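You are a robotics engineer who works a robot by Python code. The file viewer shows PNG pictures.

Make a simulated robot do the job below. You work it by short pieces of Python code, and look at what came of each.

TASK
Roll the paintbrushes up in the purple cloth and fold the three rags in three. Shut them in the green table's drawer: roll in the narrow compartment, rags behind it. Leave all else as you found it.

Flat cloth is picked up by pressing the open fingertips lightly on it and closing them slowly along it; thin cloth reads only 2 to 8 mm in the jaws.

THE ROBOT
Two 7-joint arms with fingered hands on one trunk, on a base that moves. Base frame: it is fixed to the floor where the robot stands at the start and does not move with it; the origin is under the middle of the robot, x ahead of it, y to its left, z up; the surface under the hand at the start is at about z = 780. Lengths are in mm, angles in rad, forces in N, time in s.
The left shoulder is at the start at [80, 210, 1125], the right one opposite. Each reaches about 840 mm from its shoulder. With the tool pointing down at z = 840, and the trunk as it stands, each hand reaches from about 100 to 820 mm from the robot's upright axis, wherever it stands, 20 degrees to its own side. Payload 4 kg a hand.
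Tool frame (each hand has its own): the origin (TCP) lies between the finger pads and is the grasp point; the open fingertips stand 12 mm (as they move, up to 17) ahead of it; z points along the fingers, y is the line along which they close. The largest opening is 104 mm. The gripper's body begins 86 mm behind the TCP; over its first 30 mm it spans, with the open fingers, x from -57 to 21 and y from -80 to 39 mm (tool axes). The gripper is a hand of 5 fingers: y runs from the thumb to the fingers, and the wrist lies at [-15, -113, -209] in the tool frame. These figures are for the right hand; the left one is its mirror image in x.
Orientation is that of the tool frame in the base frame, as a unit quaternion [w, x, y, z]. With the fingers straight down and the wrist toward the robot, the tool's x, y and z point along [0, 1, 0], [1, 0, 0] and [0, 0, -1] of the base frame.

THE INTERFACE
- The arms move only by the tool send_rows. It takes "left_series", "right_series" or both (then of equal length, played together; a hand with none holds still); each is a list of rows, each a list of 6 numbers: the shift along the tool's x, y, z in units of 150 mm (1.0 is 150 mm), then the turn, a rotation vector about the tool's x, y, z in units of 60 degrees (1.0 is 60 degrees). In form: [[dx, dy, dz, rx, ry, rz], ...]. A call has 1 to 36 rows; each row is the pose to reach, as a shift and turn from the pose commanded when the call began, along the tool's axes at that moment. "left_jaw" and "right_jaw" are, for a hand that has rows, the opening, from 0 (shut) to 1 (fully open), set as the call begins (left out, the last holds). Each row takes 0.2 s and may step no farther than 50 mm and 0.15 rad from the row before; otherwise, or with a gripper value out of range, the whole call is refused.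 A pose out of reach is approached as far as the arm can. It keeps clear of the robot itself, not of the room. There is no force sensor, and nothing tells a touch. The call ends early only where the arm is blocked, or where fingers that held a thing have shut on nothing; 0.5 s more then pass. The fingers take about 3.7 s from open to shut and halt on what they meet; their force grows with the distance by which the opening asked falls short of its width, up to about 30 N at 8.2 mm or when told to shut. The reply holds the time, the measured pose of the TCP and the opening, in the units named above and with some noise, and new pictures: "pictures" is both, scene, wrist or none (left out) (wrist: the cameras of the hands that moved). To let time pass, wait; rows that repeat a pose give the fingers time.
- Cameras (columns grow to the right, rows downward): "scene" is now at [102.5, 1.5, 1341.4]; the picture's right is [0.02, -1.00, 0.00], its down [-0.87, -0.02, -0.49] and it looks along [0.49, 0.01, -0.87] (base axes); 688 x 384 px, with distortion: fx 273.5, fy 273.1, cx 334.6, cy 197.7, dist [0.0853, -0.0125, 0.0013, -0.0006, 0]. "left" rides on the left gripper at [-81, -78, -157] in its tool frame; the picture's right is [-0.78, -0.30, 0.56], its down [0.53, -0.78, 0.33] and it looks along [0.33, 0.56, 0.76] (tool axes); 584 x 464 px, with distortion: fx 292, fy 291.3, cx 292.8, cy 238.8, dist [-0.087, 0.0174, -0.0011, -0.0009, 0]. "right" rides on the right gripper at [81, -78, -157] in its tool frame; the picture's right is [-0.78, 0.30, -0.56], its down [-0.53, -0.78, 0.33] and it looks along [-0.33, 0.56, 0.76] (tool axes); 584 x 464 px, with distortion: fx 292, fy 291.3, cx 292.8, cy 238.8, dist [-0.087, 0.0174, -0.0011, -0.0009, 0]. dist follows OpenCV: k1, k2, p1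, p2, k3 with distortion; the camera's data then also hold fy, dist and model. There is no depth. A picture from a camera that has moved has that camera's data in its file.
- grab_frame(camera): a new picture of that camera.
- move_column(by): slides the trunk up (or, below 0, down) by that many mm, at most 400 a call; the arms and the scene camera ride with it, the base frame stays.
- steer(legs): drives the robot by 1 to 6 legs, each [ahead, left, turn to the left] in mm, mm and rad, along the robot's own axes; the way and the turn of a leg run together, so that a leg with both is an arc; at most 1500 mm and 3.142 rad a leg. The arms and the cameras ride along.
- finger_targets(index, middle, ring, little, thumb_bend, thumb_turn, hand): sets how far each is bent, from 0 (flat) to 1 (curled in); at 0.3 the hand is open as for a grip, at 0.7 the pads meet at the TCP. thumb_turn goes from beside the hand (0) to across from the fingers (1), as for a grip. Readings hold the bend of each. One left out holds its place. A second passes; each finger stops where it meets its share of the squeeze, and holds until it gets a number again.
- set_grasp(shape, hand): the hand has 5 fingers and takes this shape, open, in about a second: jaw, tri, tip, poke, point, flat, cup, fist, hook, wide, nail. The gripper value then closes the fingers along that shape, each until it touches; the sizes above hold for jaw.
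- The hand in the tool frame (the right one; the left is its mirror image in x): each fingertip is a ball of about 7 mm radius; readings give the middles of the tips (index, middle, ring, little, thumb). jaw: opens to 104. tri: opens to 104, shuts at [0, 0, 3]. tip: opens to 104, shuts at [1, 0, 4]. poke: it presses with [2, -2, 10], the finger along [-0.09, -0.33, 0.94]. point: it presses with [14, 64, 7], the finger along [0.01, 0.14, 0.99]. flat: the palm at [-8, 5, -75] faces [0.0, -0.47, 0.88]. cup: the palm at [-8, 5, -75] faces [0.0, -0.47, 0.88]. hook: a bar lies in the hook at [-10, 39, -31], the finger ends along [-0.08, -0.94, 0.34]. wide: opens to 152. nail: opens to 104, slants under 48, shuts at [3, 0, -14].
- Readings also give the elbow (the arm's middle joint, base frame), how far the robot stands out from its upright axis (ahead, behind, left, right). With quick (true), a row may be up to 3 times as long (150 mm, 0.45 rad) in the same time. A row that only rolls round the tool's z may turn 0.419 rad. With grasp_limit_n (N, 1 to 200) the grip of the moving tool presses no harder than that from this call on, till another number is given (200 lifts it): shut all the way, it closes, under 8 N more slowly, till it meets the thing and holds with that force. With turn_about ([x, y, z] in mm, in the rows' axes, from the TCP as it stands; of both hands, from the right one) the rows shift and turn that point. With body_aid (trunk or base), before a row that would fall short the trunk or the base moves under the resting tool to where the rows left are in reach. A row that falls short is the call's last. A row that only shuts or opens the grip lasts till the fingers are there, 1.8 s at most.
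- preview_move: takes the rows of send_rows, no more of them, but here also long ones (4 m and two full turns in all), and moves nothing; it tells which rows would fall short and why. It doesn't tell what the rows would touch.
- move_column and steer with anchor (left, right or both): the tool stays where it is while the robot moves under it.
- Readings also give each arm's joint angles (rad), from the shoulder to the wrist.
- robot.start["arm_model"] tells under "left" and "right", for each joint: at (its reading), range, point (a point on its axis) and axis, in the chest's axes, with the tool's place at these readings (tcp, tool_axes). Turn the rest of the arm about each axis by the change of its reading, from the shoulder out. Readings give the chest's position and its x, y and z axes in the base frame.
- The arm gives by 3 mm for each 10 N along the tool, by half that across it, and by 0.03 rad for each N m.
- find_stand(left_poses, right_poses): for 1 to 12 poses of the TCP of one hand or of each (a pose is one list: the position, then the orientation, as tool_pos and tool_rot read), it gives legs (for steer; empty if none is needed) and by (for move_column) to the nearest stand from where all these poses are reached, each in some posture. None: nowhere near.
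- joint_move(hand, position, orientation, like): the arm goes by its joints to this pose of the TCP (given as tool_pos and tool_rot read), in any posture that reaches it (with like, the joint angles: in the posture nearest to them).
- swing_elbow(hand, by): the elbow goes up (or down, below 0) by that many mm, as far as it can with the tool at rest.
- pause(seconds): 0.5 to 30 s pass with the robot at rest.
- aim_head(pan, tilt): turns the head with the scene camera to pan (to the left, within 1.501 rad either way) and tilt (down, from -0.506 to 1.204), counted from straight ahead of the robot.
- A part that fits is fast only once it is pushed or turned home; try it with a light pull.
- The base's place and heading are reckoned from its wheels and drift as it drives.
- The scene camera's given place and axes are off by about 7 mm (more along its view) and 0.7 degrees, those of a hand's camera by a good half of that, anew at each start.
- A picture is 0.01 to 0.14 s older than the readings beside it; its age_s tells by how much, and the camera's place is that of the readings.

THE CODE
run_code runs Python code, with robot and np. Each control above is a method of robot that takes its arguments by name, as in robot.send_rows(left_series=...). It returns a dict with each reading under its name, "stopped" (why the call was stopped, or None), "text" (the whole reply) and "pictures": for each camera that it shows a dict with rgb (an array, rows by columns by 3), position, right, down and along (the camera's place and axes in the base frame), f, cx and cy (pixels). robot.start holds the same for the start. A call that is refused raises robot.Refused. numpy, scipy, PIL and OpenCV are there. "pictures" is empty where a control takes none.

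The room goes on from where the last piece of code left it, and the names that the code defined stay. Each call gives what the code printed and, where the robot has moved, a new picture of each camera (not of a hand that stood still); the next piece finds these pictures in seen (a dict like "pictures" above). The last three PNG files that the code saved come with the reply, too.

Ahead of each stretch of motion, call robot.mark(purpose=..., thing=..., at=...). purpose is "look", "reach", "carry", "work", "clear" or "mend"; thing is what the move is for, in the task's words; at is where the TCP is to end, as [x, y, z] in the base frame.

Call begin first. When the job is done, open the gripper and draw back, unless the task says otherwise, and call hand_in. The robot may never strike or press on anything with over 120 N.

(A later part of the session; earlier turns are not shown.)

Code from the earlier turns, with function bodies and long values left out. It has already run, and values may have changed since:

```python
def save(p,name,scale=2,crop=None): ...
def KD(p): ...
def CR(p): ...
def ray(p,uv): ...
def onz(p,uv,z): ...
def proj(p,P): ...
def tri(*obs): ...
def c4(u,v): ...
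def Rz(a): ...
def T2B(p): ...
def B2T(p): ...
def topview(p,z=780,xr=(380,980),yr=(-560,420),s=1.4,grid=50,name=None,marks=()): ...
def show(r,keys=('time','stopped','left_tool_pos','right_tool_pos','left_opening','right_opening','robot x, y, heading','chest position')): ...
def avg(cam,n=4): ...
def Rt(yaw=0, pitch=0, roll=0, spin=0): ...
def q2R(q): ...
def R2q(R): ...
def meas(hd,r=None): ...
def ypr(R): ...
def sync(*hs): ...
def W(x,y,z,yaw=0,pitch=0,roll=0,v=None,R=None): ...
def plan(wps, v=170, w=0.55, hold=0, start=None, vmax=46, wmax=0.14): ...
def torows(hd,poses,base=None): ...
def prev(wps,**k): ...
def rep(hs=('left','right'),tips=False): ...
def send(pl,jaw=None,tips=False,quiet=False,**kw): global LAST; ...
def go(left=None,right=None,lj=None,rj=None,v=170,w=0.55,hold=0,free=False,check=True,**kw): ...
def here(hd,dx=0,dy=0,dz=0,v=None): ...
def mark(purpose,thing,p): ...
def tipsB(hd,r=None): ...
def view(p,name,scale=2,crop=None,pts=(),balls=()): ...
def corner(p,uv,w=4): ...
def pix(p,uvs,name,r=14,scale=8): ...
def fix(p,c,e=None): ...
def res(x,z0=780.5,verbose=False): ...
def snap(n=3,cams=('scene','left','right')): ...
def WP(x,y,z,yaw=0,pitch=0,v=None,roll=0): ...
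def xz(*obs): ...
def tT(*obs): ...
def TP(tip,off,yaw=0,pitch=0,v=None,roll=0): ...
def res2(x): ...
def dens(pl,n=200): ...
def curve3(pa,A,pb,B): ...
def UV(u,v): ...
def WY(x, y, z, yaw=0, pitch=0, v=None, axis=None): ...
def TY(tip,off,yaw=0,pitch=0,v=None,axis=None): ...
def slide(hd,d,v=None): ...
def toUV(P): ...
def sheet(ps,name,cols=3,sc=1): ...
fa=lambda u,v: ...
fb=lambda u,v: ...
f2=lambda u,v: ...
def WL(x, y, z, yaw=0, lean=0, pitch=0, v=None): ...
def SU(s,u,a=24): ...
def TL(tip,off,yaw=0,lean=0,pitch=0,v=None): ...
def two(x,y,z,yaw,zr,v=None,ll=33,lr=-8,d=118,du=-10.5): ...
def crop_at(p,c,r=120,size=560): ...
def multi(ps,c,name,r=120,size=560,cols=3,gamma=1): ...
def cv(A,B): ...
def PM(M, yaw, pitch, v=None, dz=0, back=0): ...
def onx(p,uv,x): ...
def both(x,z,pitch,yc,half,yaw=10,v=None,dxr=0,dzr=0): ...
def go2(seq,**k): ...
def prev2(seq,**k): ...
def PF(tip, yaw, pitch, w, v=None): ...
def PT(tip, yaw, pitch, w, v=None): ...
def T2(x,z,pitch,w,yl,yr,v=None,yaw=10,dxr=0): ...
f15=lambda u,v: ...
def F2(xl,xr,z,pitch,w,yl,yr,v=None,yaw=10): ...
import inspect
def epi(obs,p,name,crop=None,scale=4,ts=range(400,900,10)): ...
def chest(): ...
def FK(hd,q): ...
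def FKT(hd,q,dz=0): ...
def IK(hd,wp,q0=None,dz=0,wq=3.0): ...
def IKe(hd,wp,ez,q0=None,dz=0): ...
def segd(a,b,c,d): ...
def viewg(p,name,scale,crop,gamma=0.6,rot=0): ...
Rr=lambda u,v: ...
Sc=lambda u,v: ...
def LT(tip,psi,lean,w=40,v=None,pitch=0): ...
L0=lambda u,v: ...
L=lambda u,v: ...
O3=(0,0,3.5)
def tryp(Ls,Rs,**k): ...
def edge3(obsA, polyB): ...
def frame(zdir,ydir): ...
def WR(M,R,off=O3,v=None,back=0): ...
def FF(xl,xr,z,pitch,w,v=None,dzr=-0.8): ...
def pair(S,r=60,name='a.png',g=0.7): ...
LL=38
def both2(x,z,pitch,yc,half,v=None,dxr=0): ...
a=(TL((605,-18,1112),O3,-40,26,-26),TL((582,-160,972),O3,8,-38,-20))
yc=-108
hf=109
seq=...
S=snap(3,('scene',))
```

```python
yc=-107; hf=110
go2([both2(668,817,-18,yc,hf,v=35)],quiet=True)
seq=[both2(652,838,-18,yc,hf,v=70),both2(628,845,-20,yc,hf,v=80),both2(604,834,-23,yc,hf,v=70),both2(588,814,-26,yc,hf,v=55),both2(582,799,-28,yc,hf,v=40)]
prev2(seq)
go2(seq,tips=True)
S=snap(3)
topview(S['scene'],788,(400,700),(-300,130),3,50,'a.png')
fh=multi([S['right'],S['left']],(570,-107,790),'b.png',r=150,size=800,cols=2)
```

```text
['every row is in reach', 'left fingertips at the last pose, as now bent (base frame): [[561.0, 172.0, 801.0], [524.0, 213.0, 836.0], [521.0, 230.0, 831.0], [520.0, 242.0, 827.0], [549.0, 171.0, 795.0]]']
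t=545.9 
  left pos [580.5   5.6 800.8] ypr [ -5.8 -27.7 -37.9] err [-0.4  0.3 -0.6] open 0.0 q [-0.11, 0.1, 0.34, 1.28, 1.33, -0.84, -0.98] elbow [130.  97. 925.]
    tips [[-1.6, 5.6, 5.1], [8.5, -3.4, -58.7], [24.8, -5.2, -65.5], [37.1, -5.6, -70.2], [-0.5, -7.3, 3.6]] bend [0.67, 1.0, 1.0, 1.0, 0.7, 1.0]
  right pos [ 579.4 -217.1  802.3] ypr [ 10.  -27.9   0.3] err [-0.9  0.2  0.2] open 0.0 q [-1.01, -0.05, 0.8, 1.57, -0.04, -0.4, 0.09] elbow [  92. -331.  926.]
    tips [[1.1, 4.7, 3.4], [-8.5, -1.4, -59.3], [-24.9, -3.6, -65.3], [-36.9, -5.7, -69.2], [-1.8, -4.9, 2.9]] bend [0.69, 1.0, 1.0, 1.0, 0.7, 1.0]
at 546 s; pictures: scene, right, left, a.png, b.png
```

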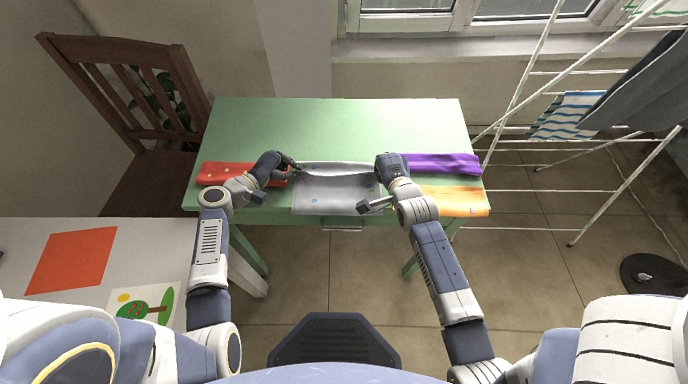

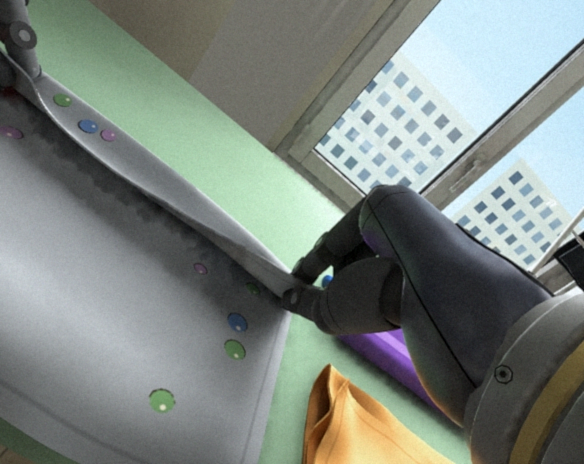

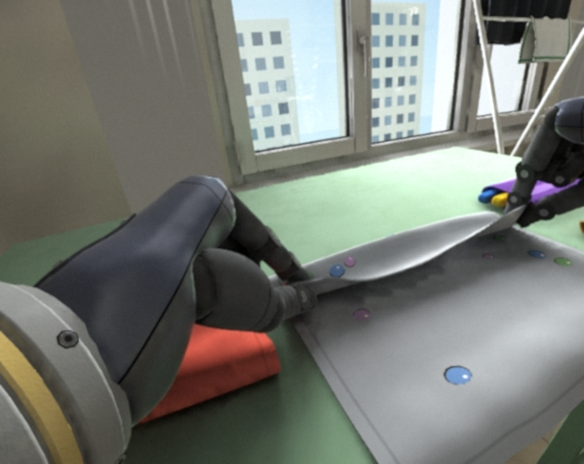

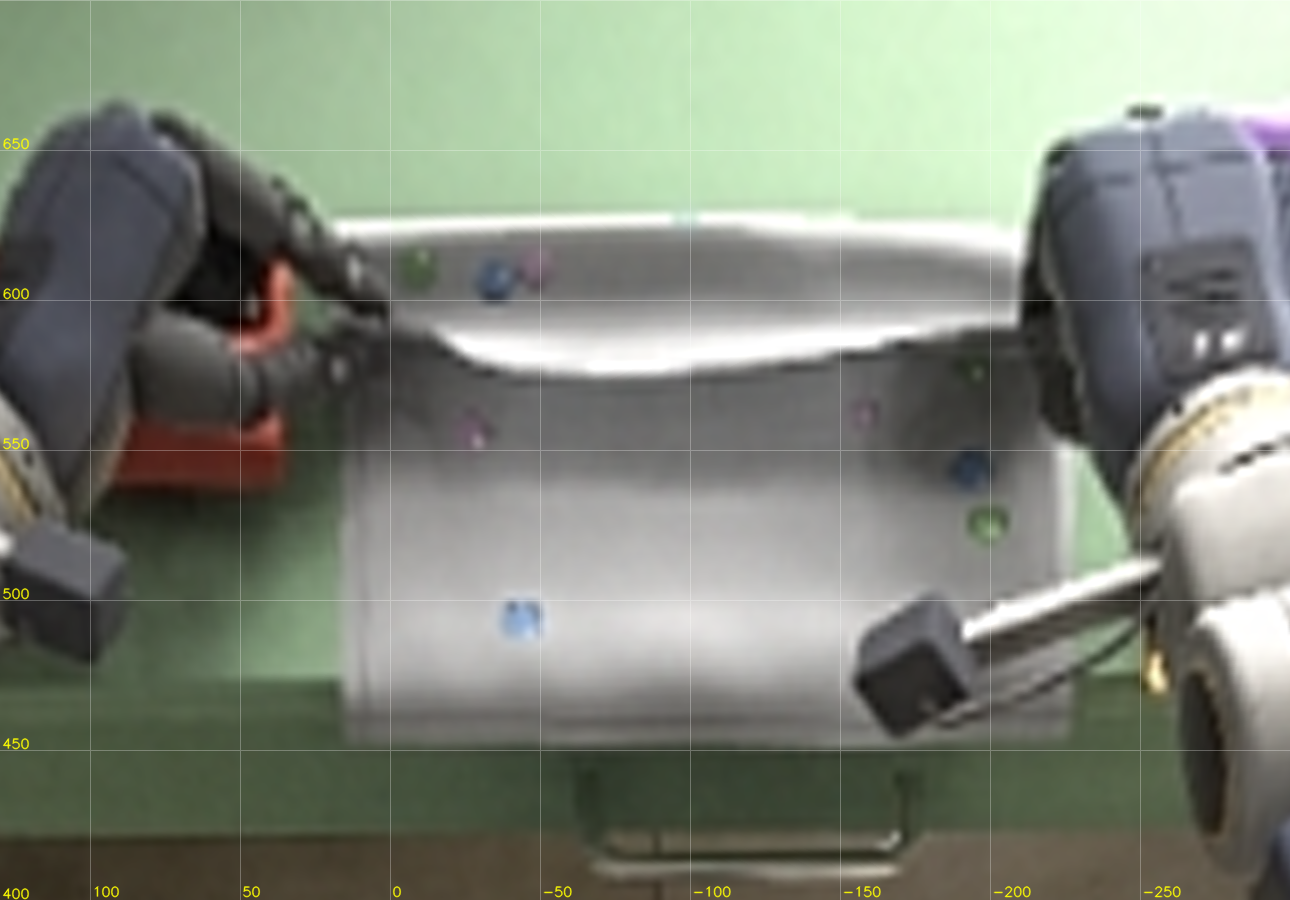

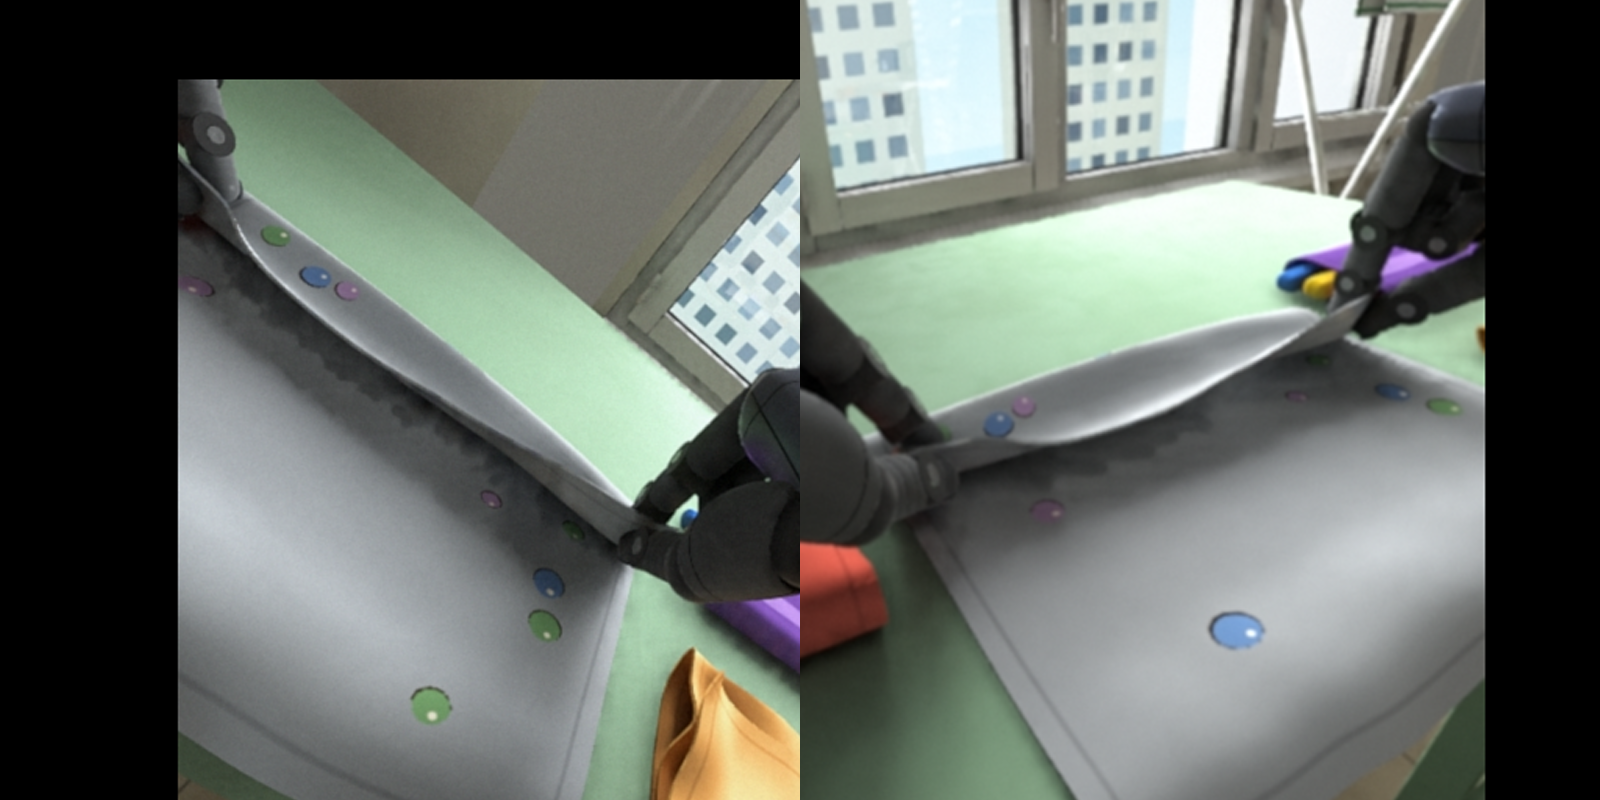

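```python
go2([both2(576,799,-28,yc,hf,v=30)],quiet=True)
mark('clear','gray rag',(465,0,806))
go(left=[here('left',-2,0,3)],right=[here('right',-2,0,3)],lj=20,rj=20,hold=1,quiet=True)
yl,yr=2,-214
seq=[(TL((546,3,811),O3,-7,32,-28,v=60),PM((546,-217,809),10,-28,v=60)),(TL((498,3,818),O3,-9,14,-24,v=110),PM((498,-215,815),10,-24,v=110)),T2(442,795,-18,38,yl,yr,v=110)]
prev2(seq)
go2(seq,lj=38,rj=38,tips=True)
S=snap(3)
topview(S['scene'],783,(400,700),(-300,130),3,50,'a.png')
fh=multi([S['right'],S['left']],(520,-105,790),'b.png',r=170,size=800,cols=2)
```

```text
['every row is in reach', 'left fingertips at the last pose, as now bent (base frame): [[463.0, 136.0, 807.0], [426.0, 140.0, 852.0], [418.0, 156.0, 859.0], [415.0, 166.0, 863.0], [430.0, 132.0, 797.0]]']
t=549.5 
  left pos [466.   -3.1 805.8] ypr [-10.2 -18.    0.2] err [ 0.1 -0.9 -0.2] open 39.1 q [-0.09, -0.31, -0.18, 1.9, -0.18, -0.63, 0.14] elbow [  8. 119. 945.]
    tips [[-0.8, 26.0, 3.2], [8.9, -3.5, -47.5], [25.5, -7.7, -54.8], [35.6, -8.2, -62.0], [0.3, -26.5, 3.0]] bend [0.55, 0.93, 0.95, 0.96, 0.55, 1.0]
  right pos [ 465.1 -210.5  806.2] ypr [  9.8 -18.2  -0. ] err [-0.8 -0.7  0.2] open 37.6 q [-0.97, -0.37, 0.45, 1.9, -0.33, -0.7, 0.6] elbow [  41. -413.  951.]
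    tips [[-0.3, 25.5, 3.8], [-8.5, -3.8, -47.5], [-25.4, -7.1, -54.3], [-35.9, -7.8, -61.5], [0.4, -27.3, 3.1]] bend [0.55, 0.93, 0.95, 0.96, 0.55, 1.0]
at 549 s; pictures: scene, right, left, a.png, b.png
```

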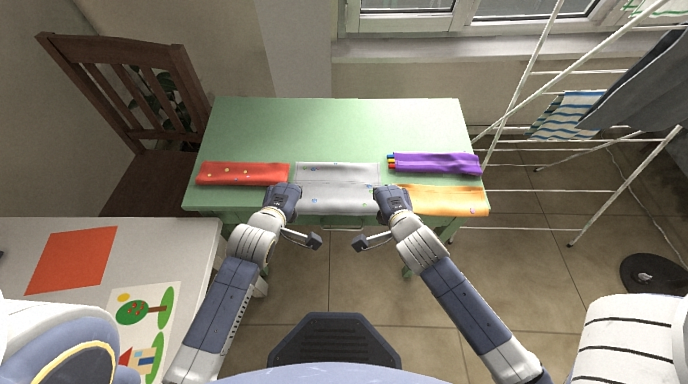

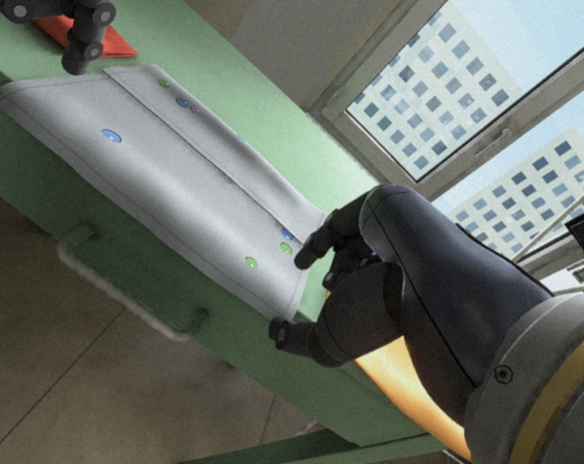

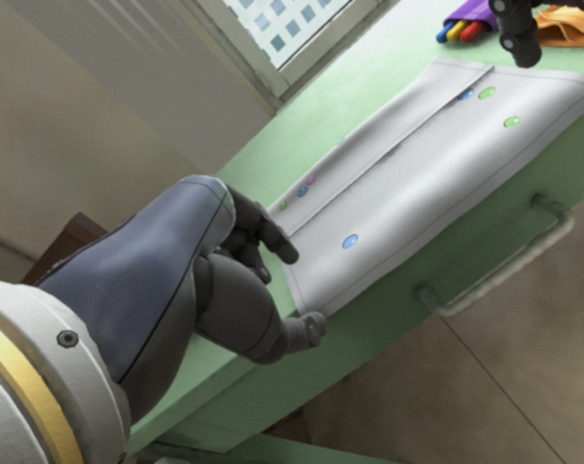

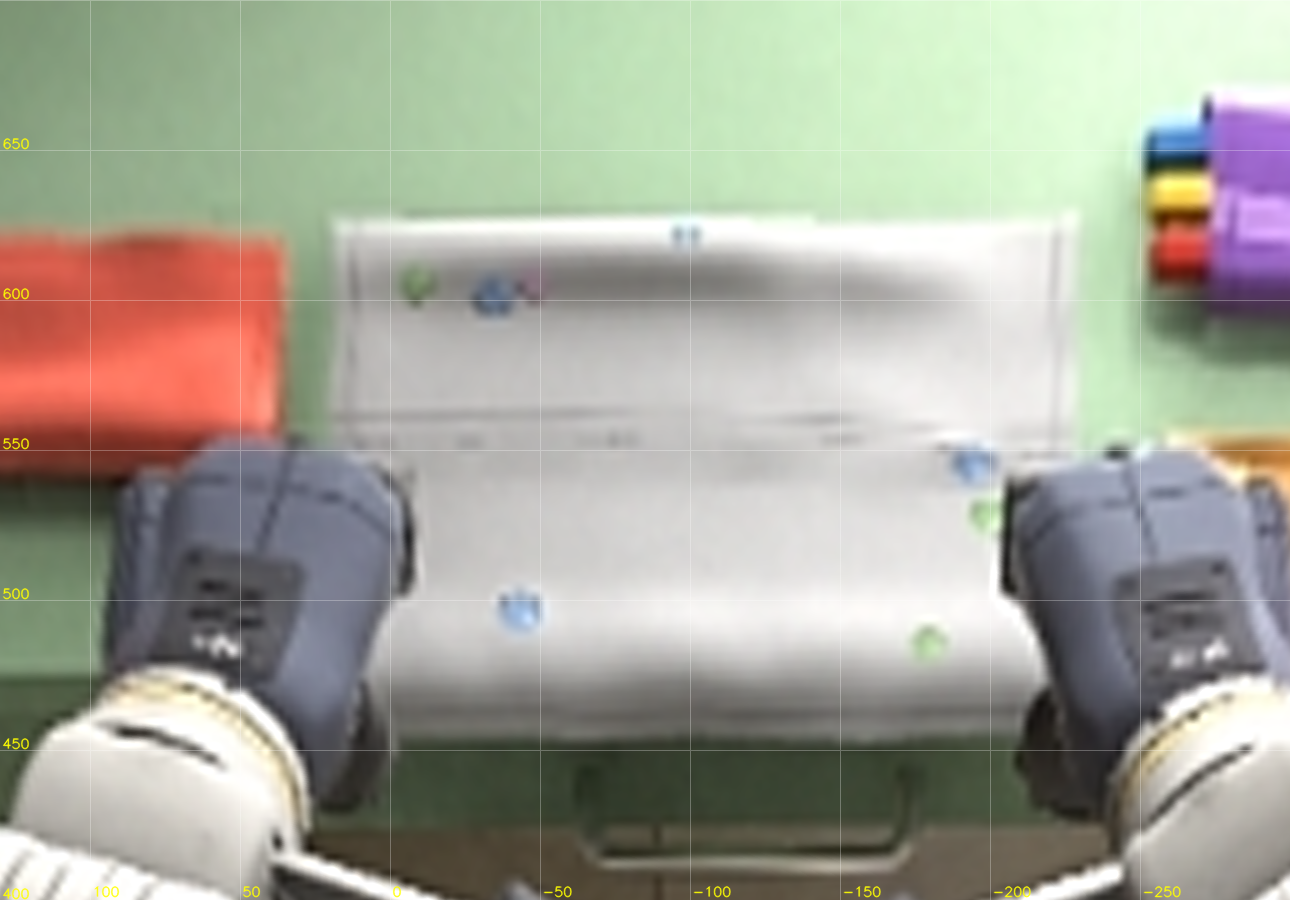

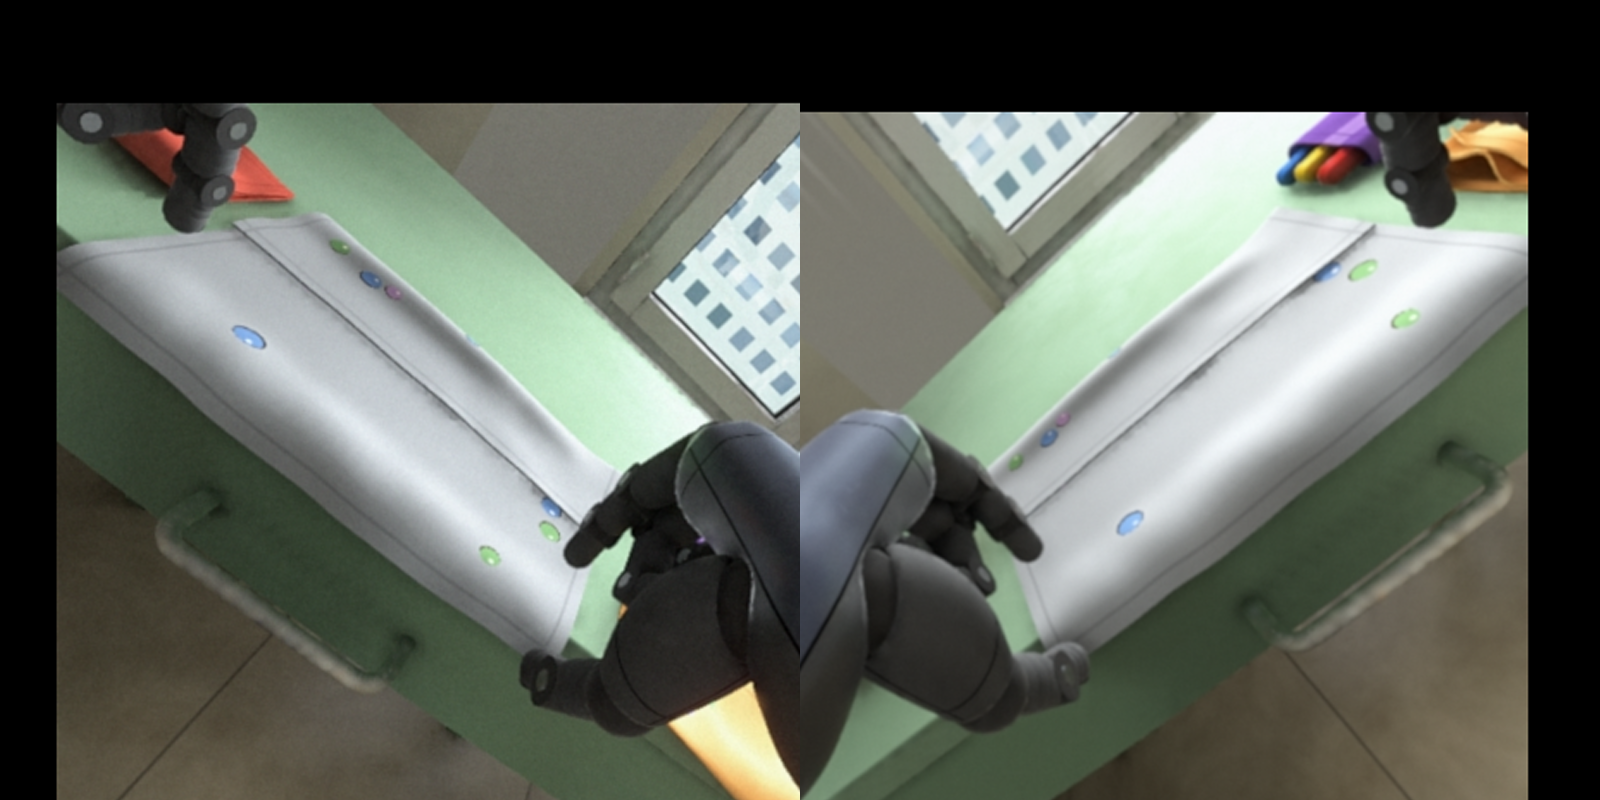

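```python
S=snap('s300',['scene','left','right'])
print(yl,yr)
print(meas('left'),meas('right'))
import inspect
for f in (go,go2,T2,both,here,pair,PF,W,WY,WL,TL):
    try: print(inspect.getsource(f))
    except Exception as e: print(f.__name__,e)
```

```text
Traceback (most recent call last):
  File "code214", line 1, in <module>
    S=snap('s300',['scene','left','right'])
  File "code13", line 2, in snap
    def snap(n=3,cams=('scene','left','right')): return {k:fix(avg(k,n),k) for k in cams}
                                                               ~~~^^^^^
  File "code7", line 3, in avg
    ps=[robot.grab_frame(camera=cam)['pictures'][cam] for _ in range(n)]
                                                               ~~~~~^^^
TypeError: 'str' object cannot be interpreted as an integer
at 549 s; pictures: none, as the robot has not moved
```

```python
S=snap(3)
print(yl,yr)
print(meas('left'),meas('right'))
view(S['scene'],'a.png')
view(S['left'],'b.png')
view(S['right'],'c.png')
```

```text
2 -214
(array([466. ,  -3.1, 805.8]), array([[ 0.2,  0.9,  0.3],
       [ 1. , -0.2, -0.1],
       [ 0. ,  0.3, -1. ]])) (array([ 465.1, -210.5,  806.2]), array([[-0.2,  0.9,  0.3],
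       [ 1. ,  0.2,  0.1],
       [-0. ,  0.3, -0.9]]))
at 549 s; pictures: a.png, b.png, c.png
```

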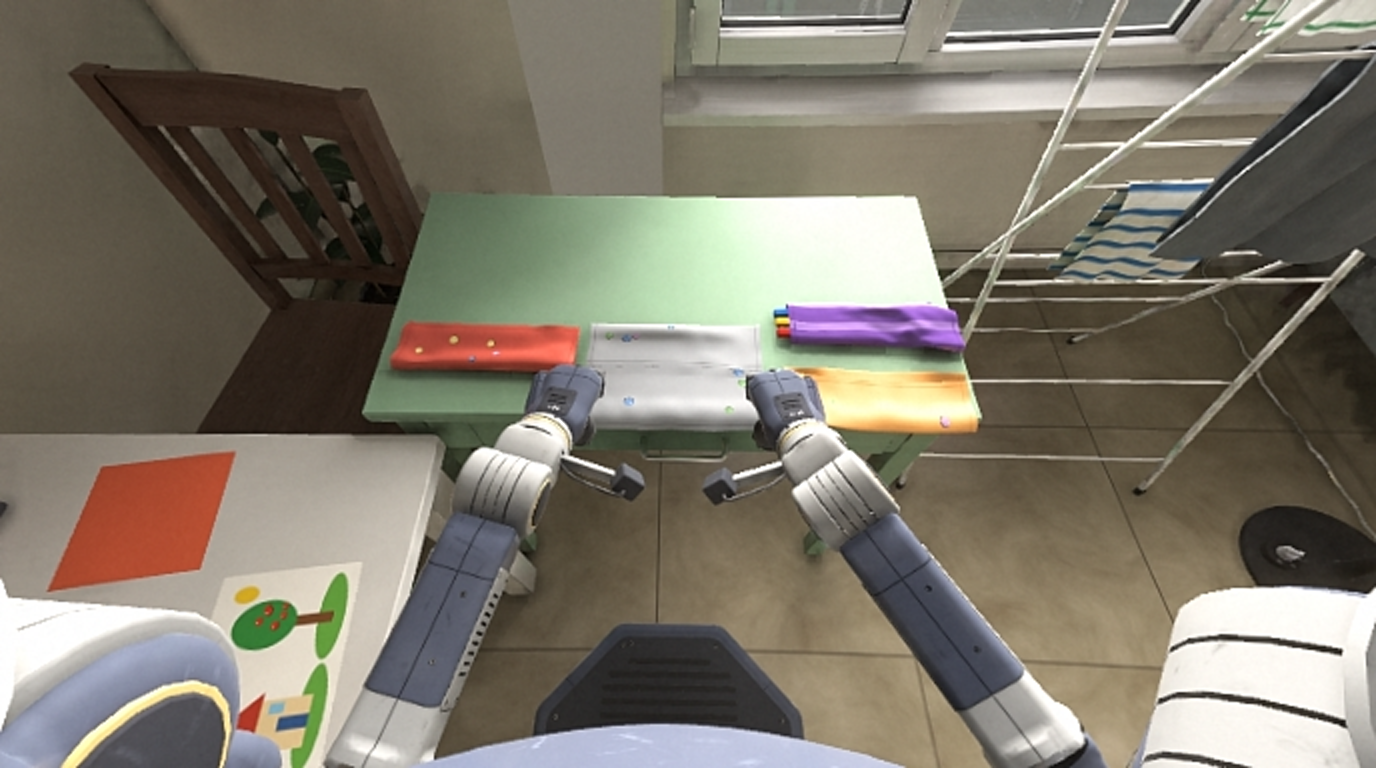

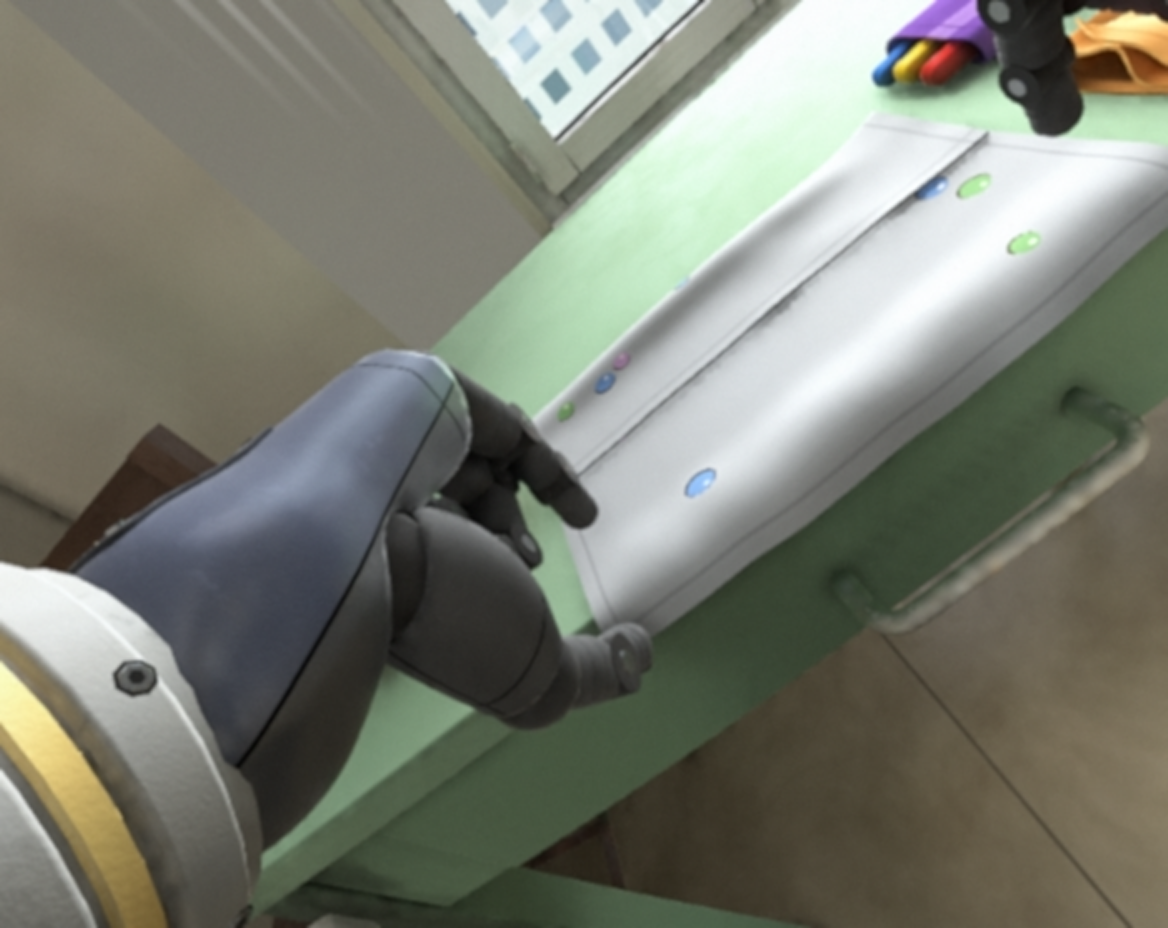

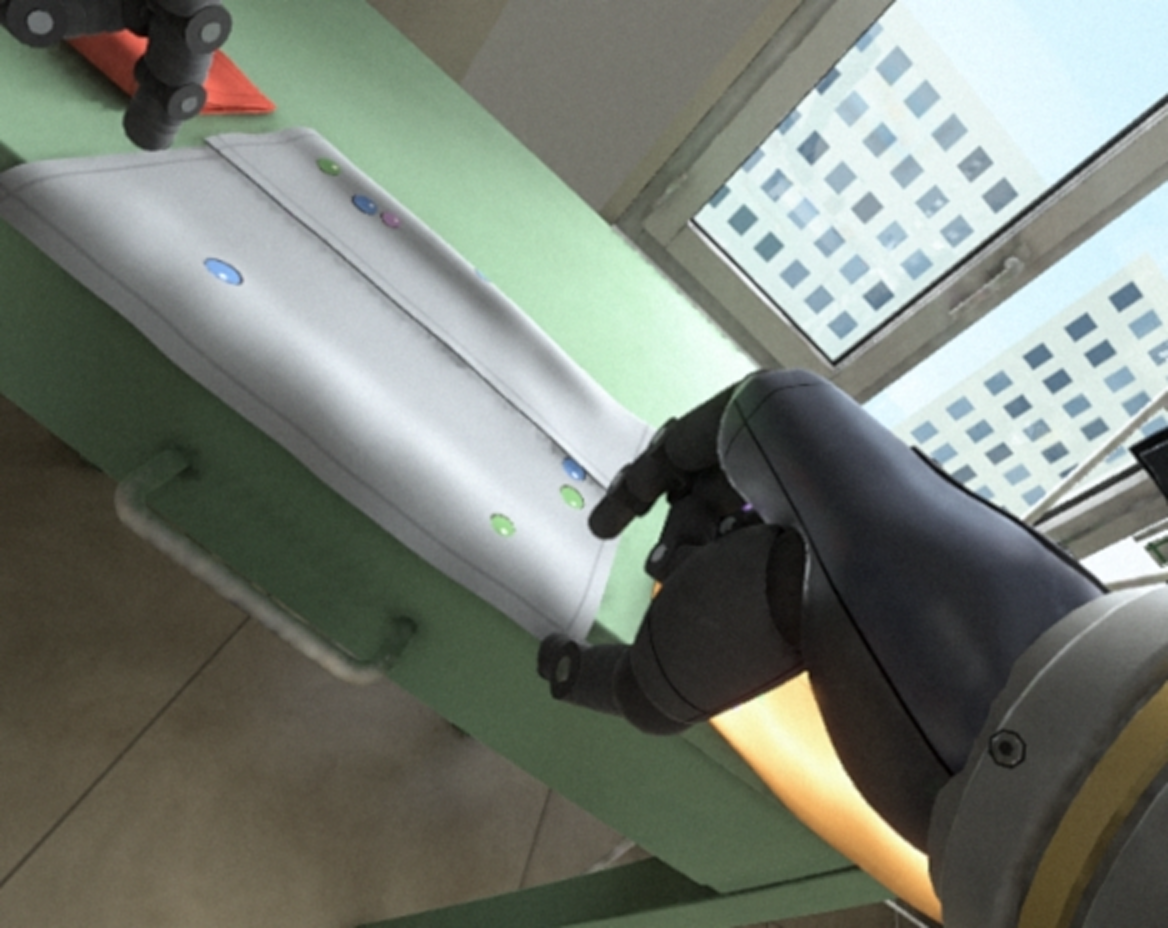

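```python
mark('reach','gray rag',(466.5,-106,782))
go2([T2(439,776,-22,38,yl,yr,v=70),T2(446,757,-38,38,yl,yr,v=60),T2(463,761,-40,38,yl,yr,v=50,dxr=1),T2(466.5,777,-40,38,yl,yr,v=35,dxr=1)])
go2([T2(466.5,782,-40,0,yl,yr,v=15,dxr=1)],lj=0,rj=0,hold=6,grasp_limit_n=15)
S=snap(3)
pair(S,40)
```

```text
t=551.6 
  left pos [483.9  -1.4 796.4] ypr [-10.2 -39.9   0.1] err [-0.7 -0.3  0.1] open 39.1 q [0.1, -0.42, -0.25, 1.66, -0.33, 0.09, 0.22] elbow [-20.  95. 958.]
  right pos [ 485.1 -211.   797.3] ypr [  9.9 -40.   -0.2] err [-0.5 -0.2  1. ] open 38.0 q [-0.55, -0.4, 0.12, 1.66, -1.81, -0.25, 1.92] elbow [   2. -383.  956.]
t=554.5 
  left pos [470.3   0.7 789.4] ypr [-10.1 -40.1   0.1] err [ 0.  -0.6  0.3] open 0.0 q [0.1, -0.46, -0.23, 1.65, -0.33, 0.14, 0.21] elbow [-31.  94. 964.]
  right pos [ 470.9 -213.5  789.8] ypr [  9.8 -40.1  -0.1] err [-0.4 -0.2  0.7] open 0.0 q [-0.62, -0.44, 0.14, 1.66, -1.88, -0.31, 2.03] elbow [  -2. -398.  962.]
at 554 s; pictures: scene, right, left, a.png
```

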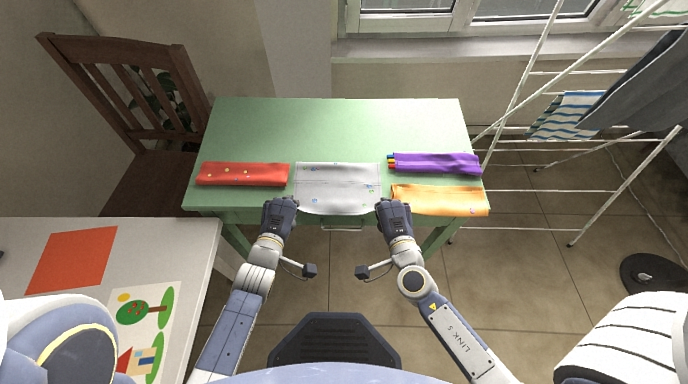

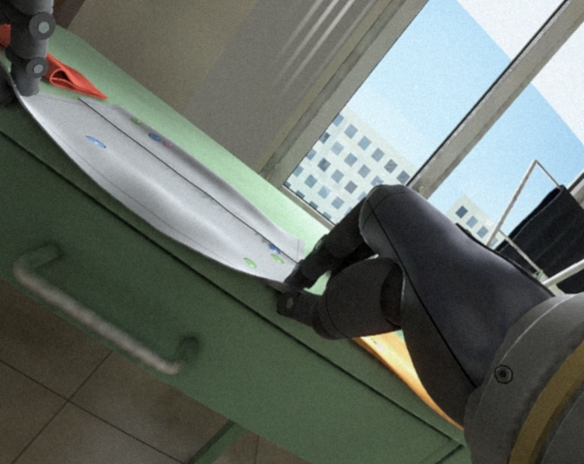

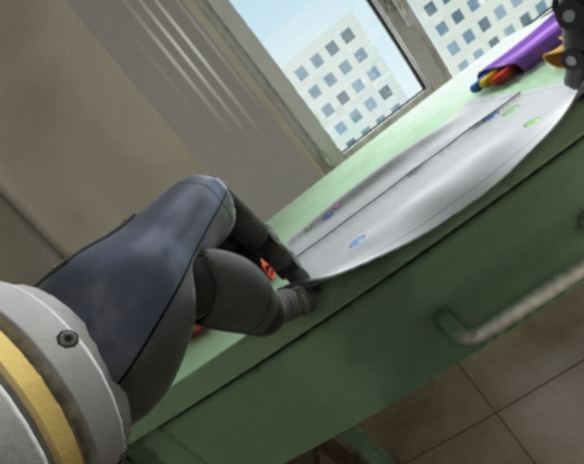

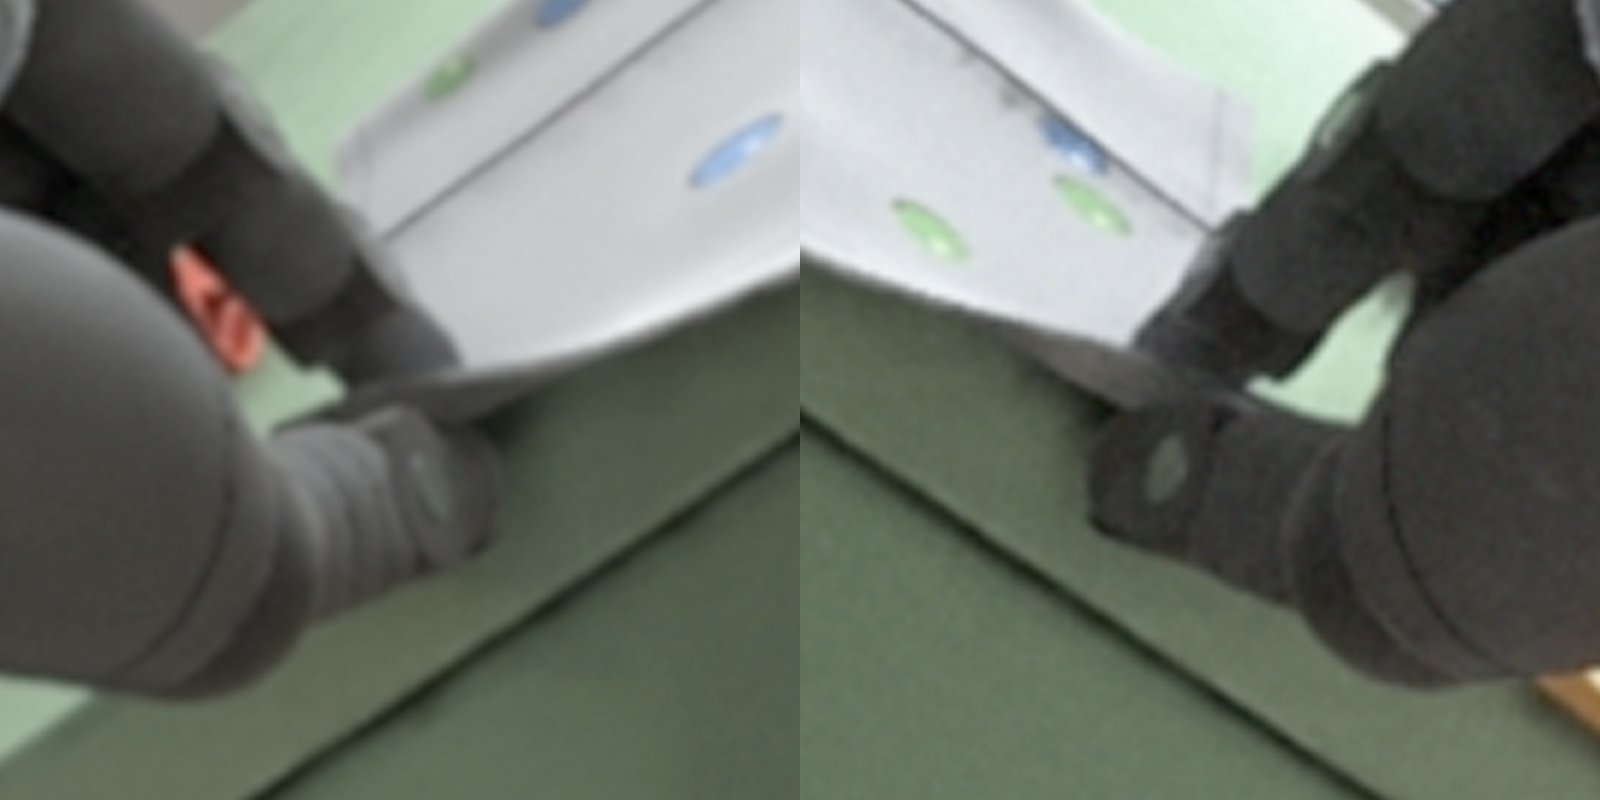

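```python
yc,hf=-106,108
seq=[both(481,812,-33,yc,hf,v=60),both(506,837,-22,yc,hf,v=60),both(541,847,-8,yc,hf,v=60),both(575,837,6,yc,hf,v=55),both(597,820,15,yc,hf,v=45),both(606,806,20,yc,hf,v=35)]
print(prev2(seq) if False else '')
mark('work','gray rag',(606,-106,806))
go2(seq)
S=snap(3)
topview(S['scene'],z=785,xr=(420,760),yr=(-330,120),s=2.5,name='a.png')
```

```text
t=558.9 
  left pos [606.9   1.9 809.8] ypr [-10.   19.9   0.1] err [-0.3  0.2  0.5] open 0.0 q [-0.21, 0.66, 0.05, 1.08, -0.03, -1.44, -0.01] elbow [283.  69. 976.]
  right pos [ 607.4 -213.8  809.8] ypr [10.1 19.7 -0. ] err [ 0.2 -0.   0.5] open 0.0 q [-0.58, 0.77, 0.8, 1.09, -0.44, -1.38, -0.29] elbow [ 277. -193. 1000.]
at 559 s; pictures: scene, right, left, a.png
```

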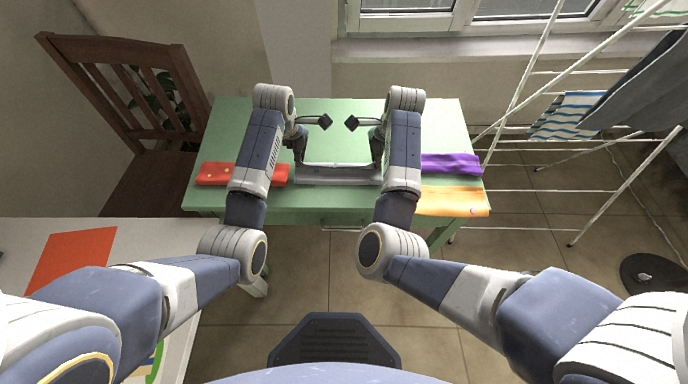

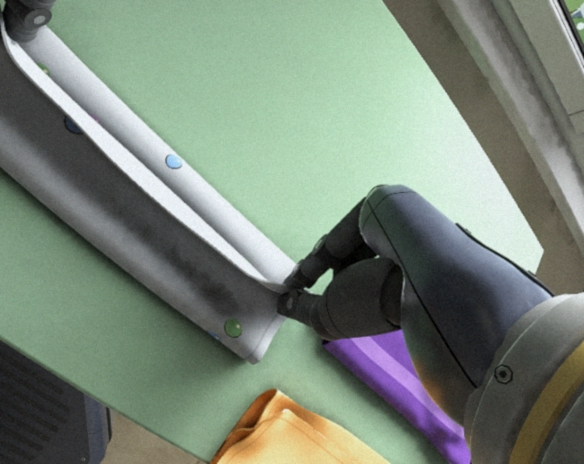

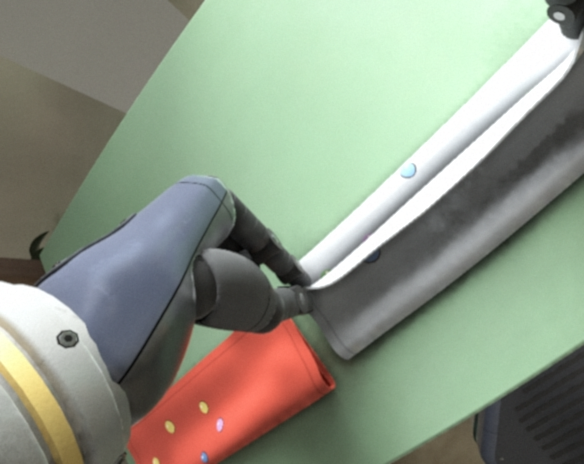

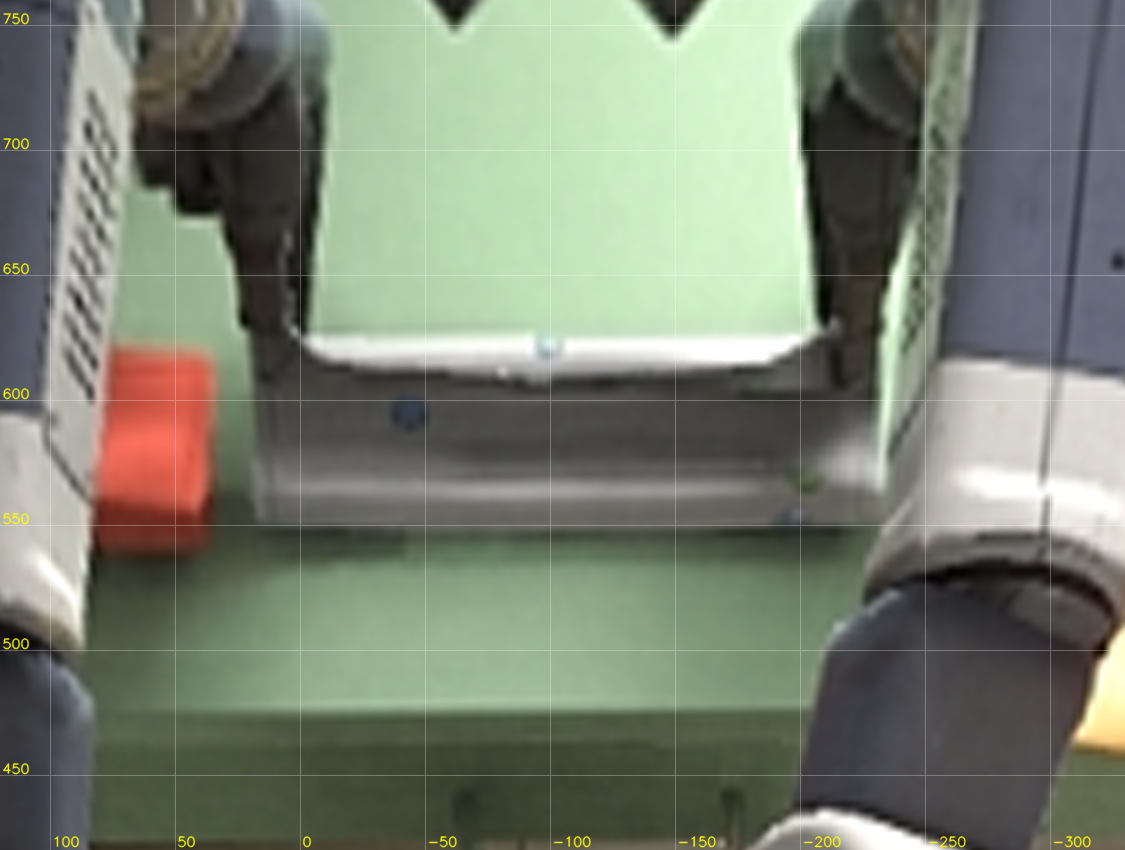

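```python
mark('clear','gray rag',(634,-106,830))
go(here('left',2,0,1,v=10),here('right',2,0,1,v=10),lj=18/104,rj=18/104,hold=3)
go2([both(626,814,20,yc,hf,v=40),both(634,830,18,yc,hf,v=50)])
S=snap(3)
topview(S['scene'],z=785,xr=(420,760),yr=(-330,120),s=2.5,name='a.png')
```

```text
Traceback (most recent call last):
  File "code218", line 2, in <module>
    go(here('left',2,0,1,v=10),here('right',2,0,1,v=10),lj=18/104,rj=18/104,hold=3)
    ~~^^^^^^^^^^^^^^^^^^^^^^^^^^^^^^^^^^^^^^^^^^^^^^^^^^^^^^^^^^^^^^^^^^^^^^^^^^^^^
  File "code8", line 68, in go
    r=send(plan(wps,v=v,w=w,hold=hold),dict(left=lj,right=rj),**kw)
           ~~~~^^^^^^^^^^^^^^^^^^^^^^^
  File "code8", line 24, in plan
    dur[i]=max(dur[i],np.linalg.norm(q['p']-p)/(q['v'] or v),Rot.from_matrix(R.T@q['R']).magnitude()/w); p,R=q['p'],q['R']
                                     ~^^^^^
TypeError: string indices must be integers, not 'str'
at 559 s; pictures: none, as the robot has not moved
```

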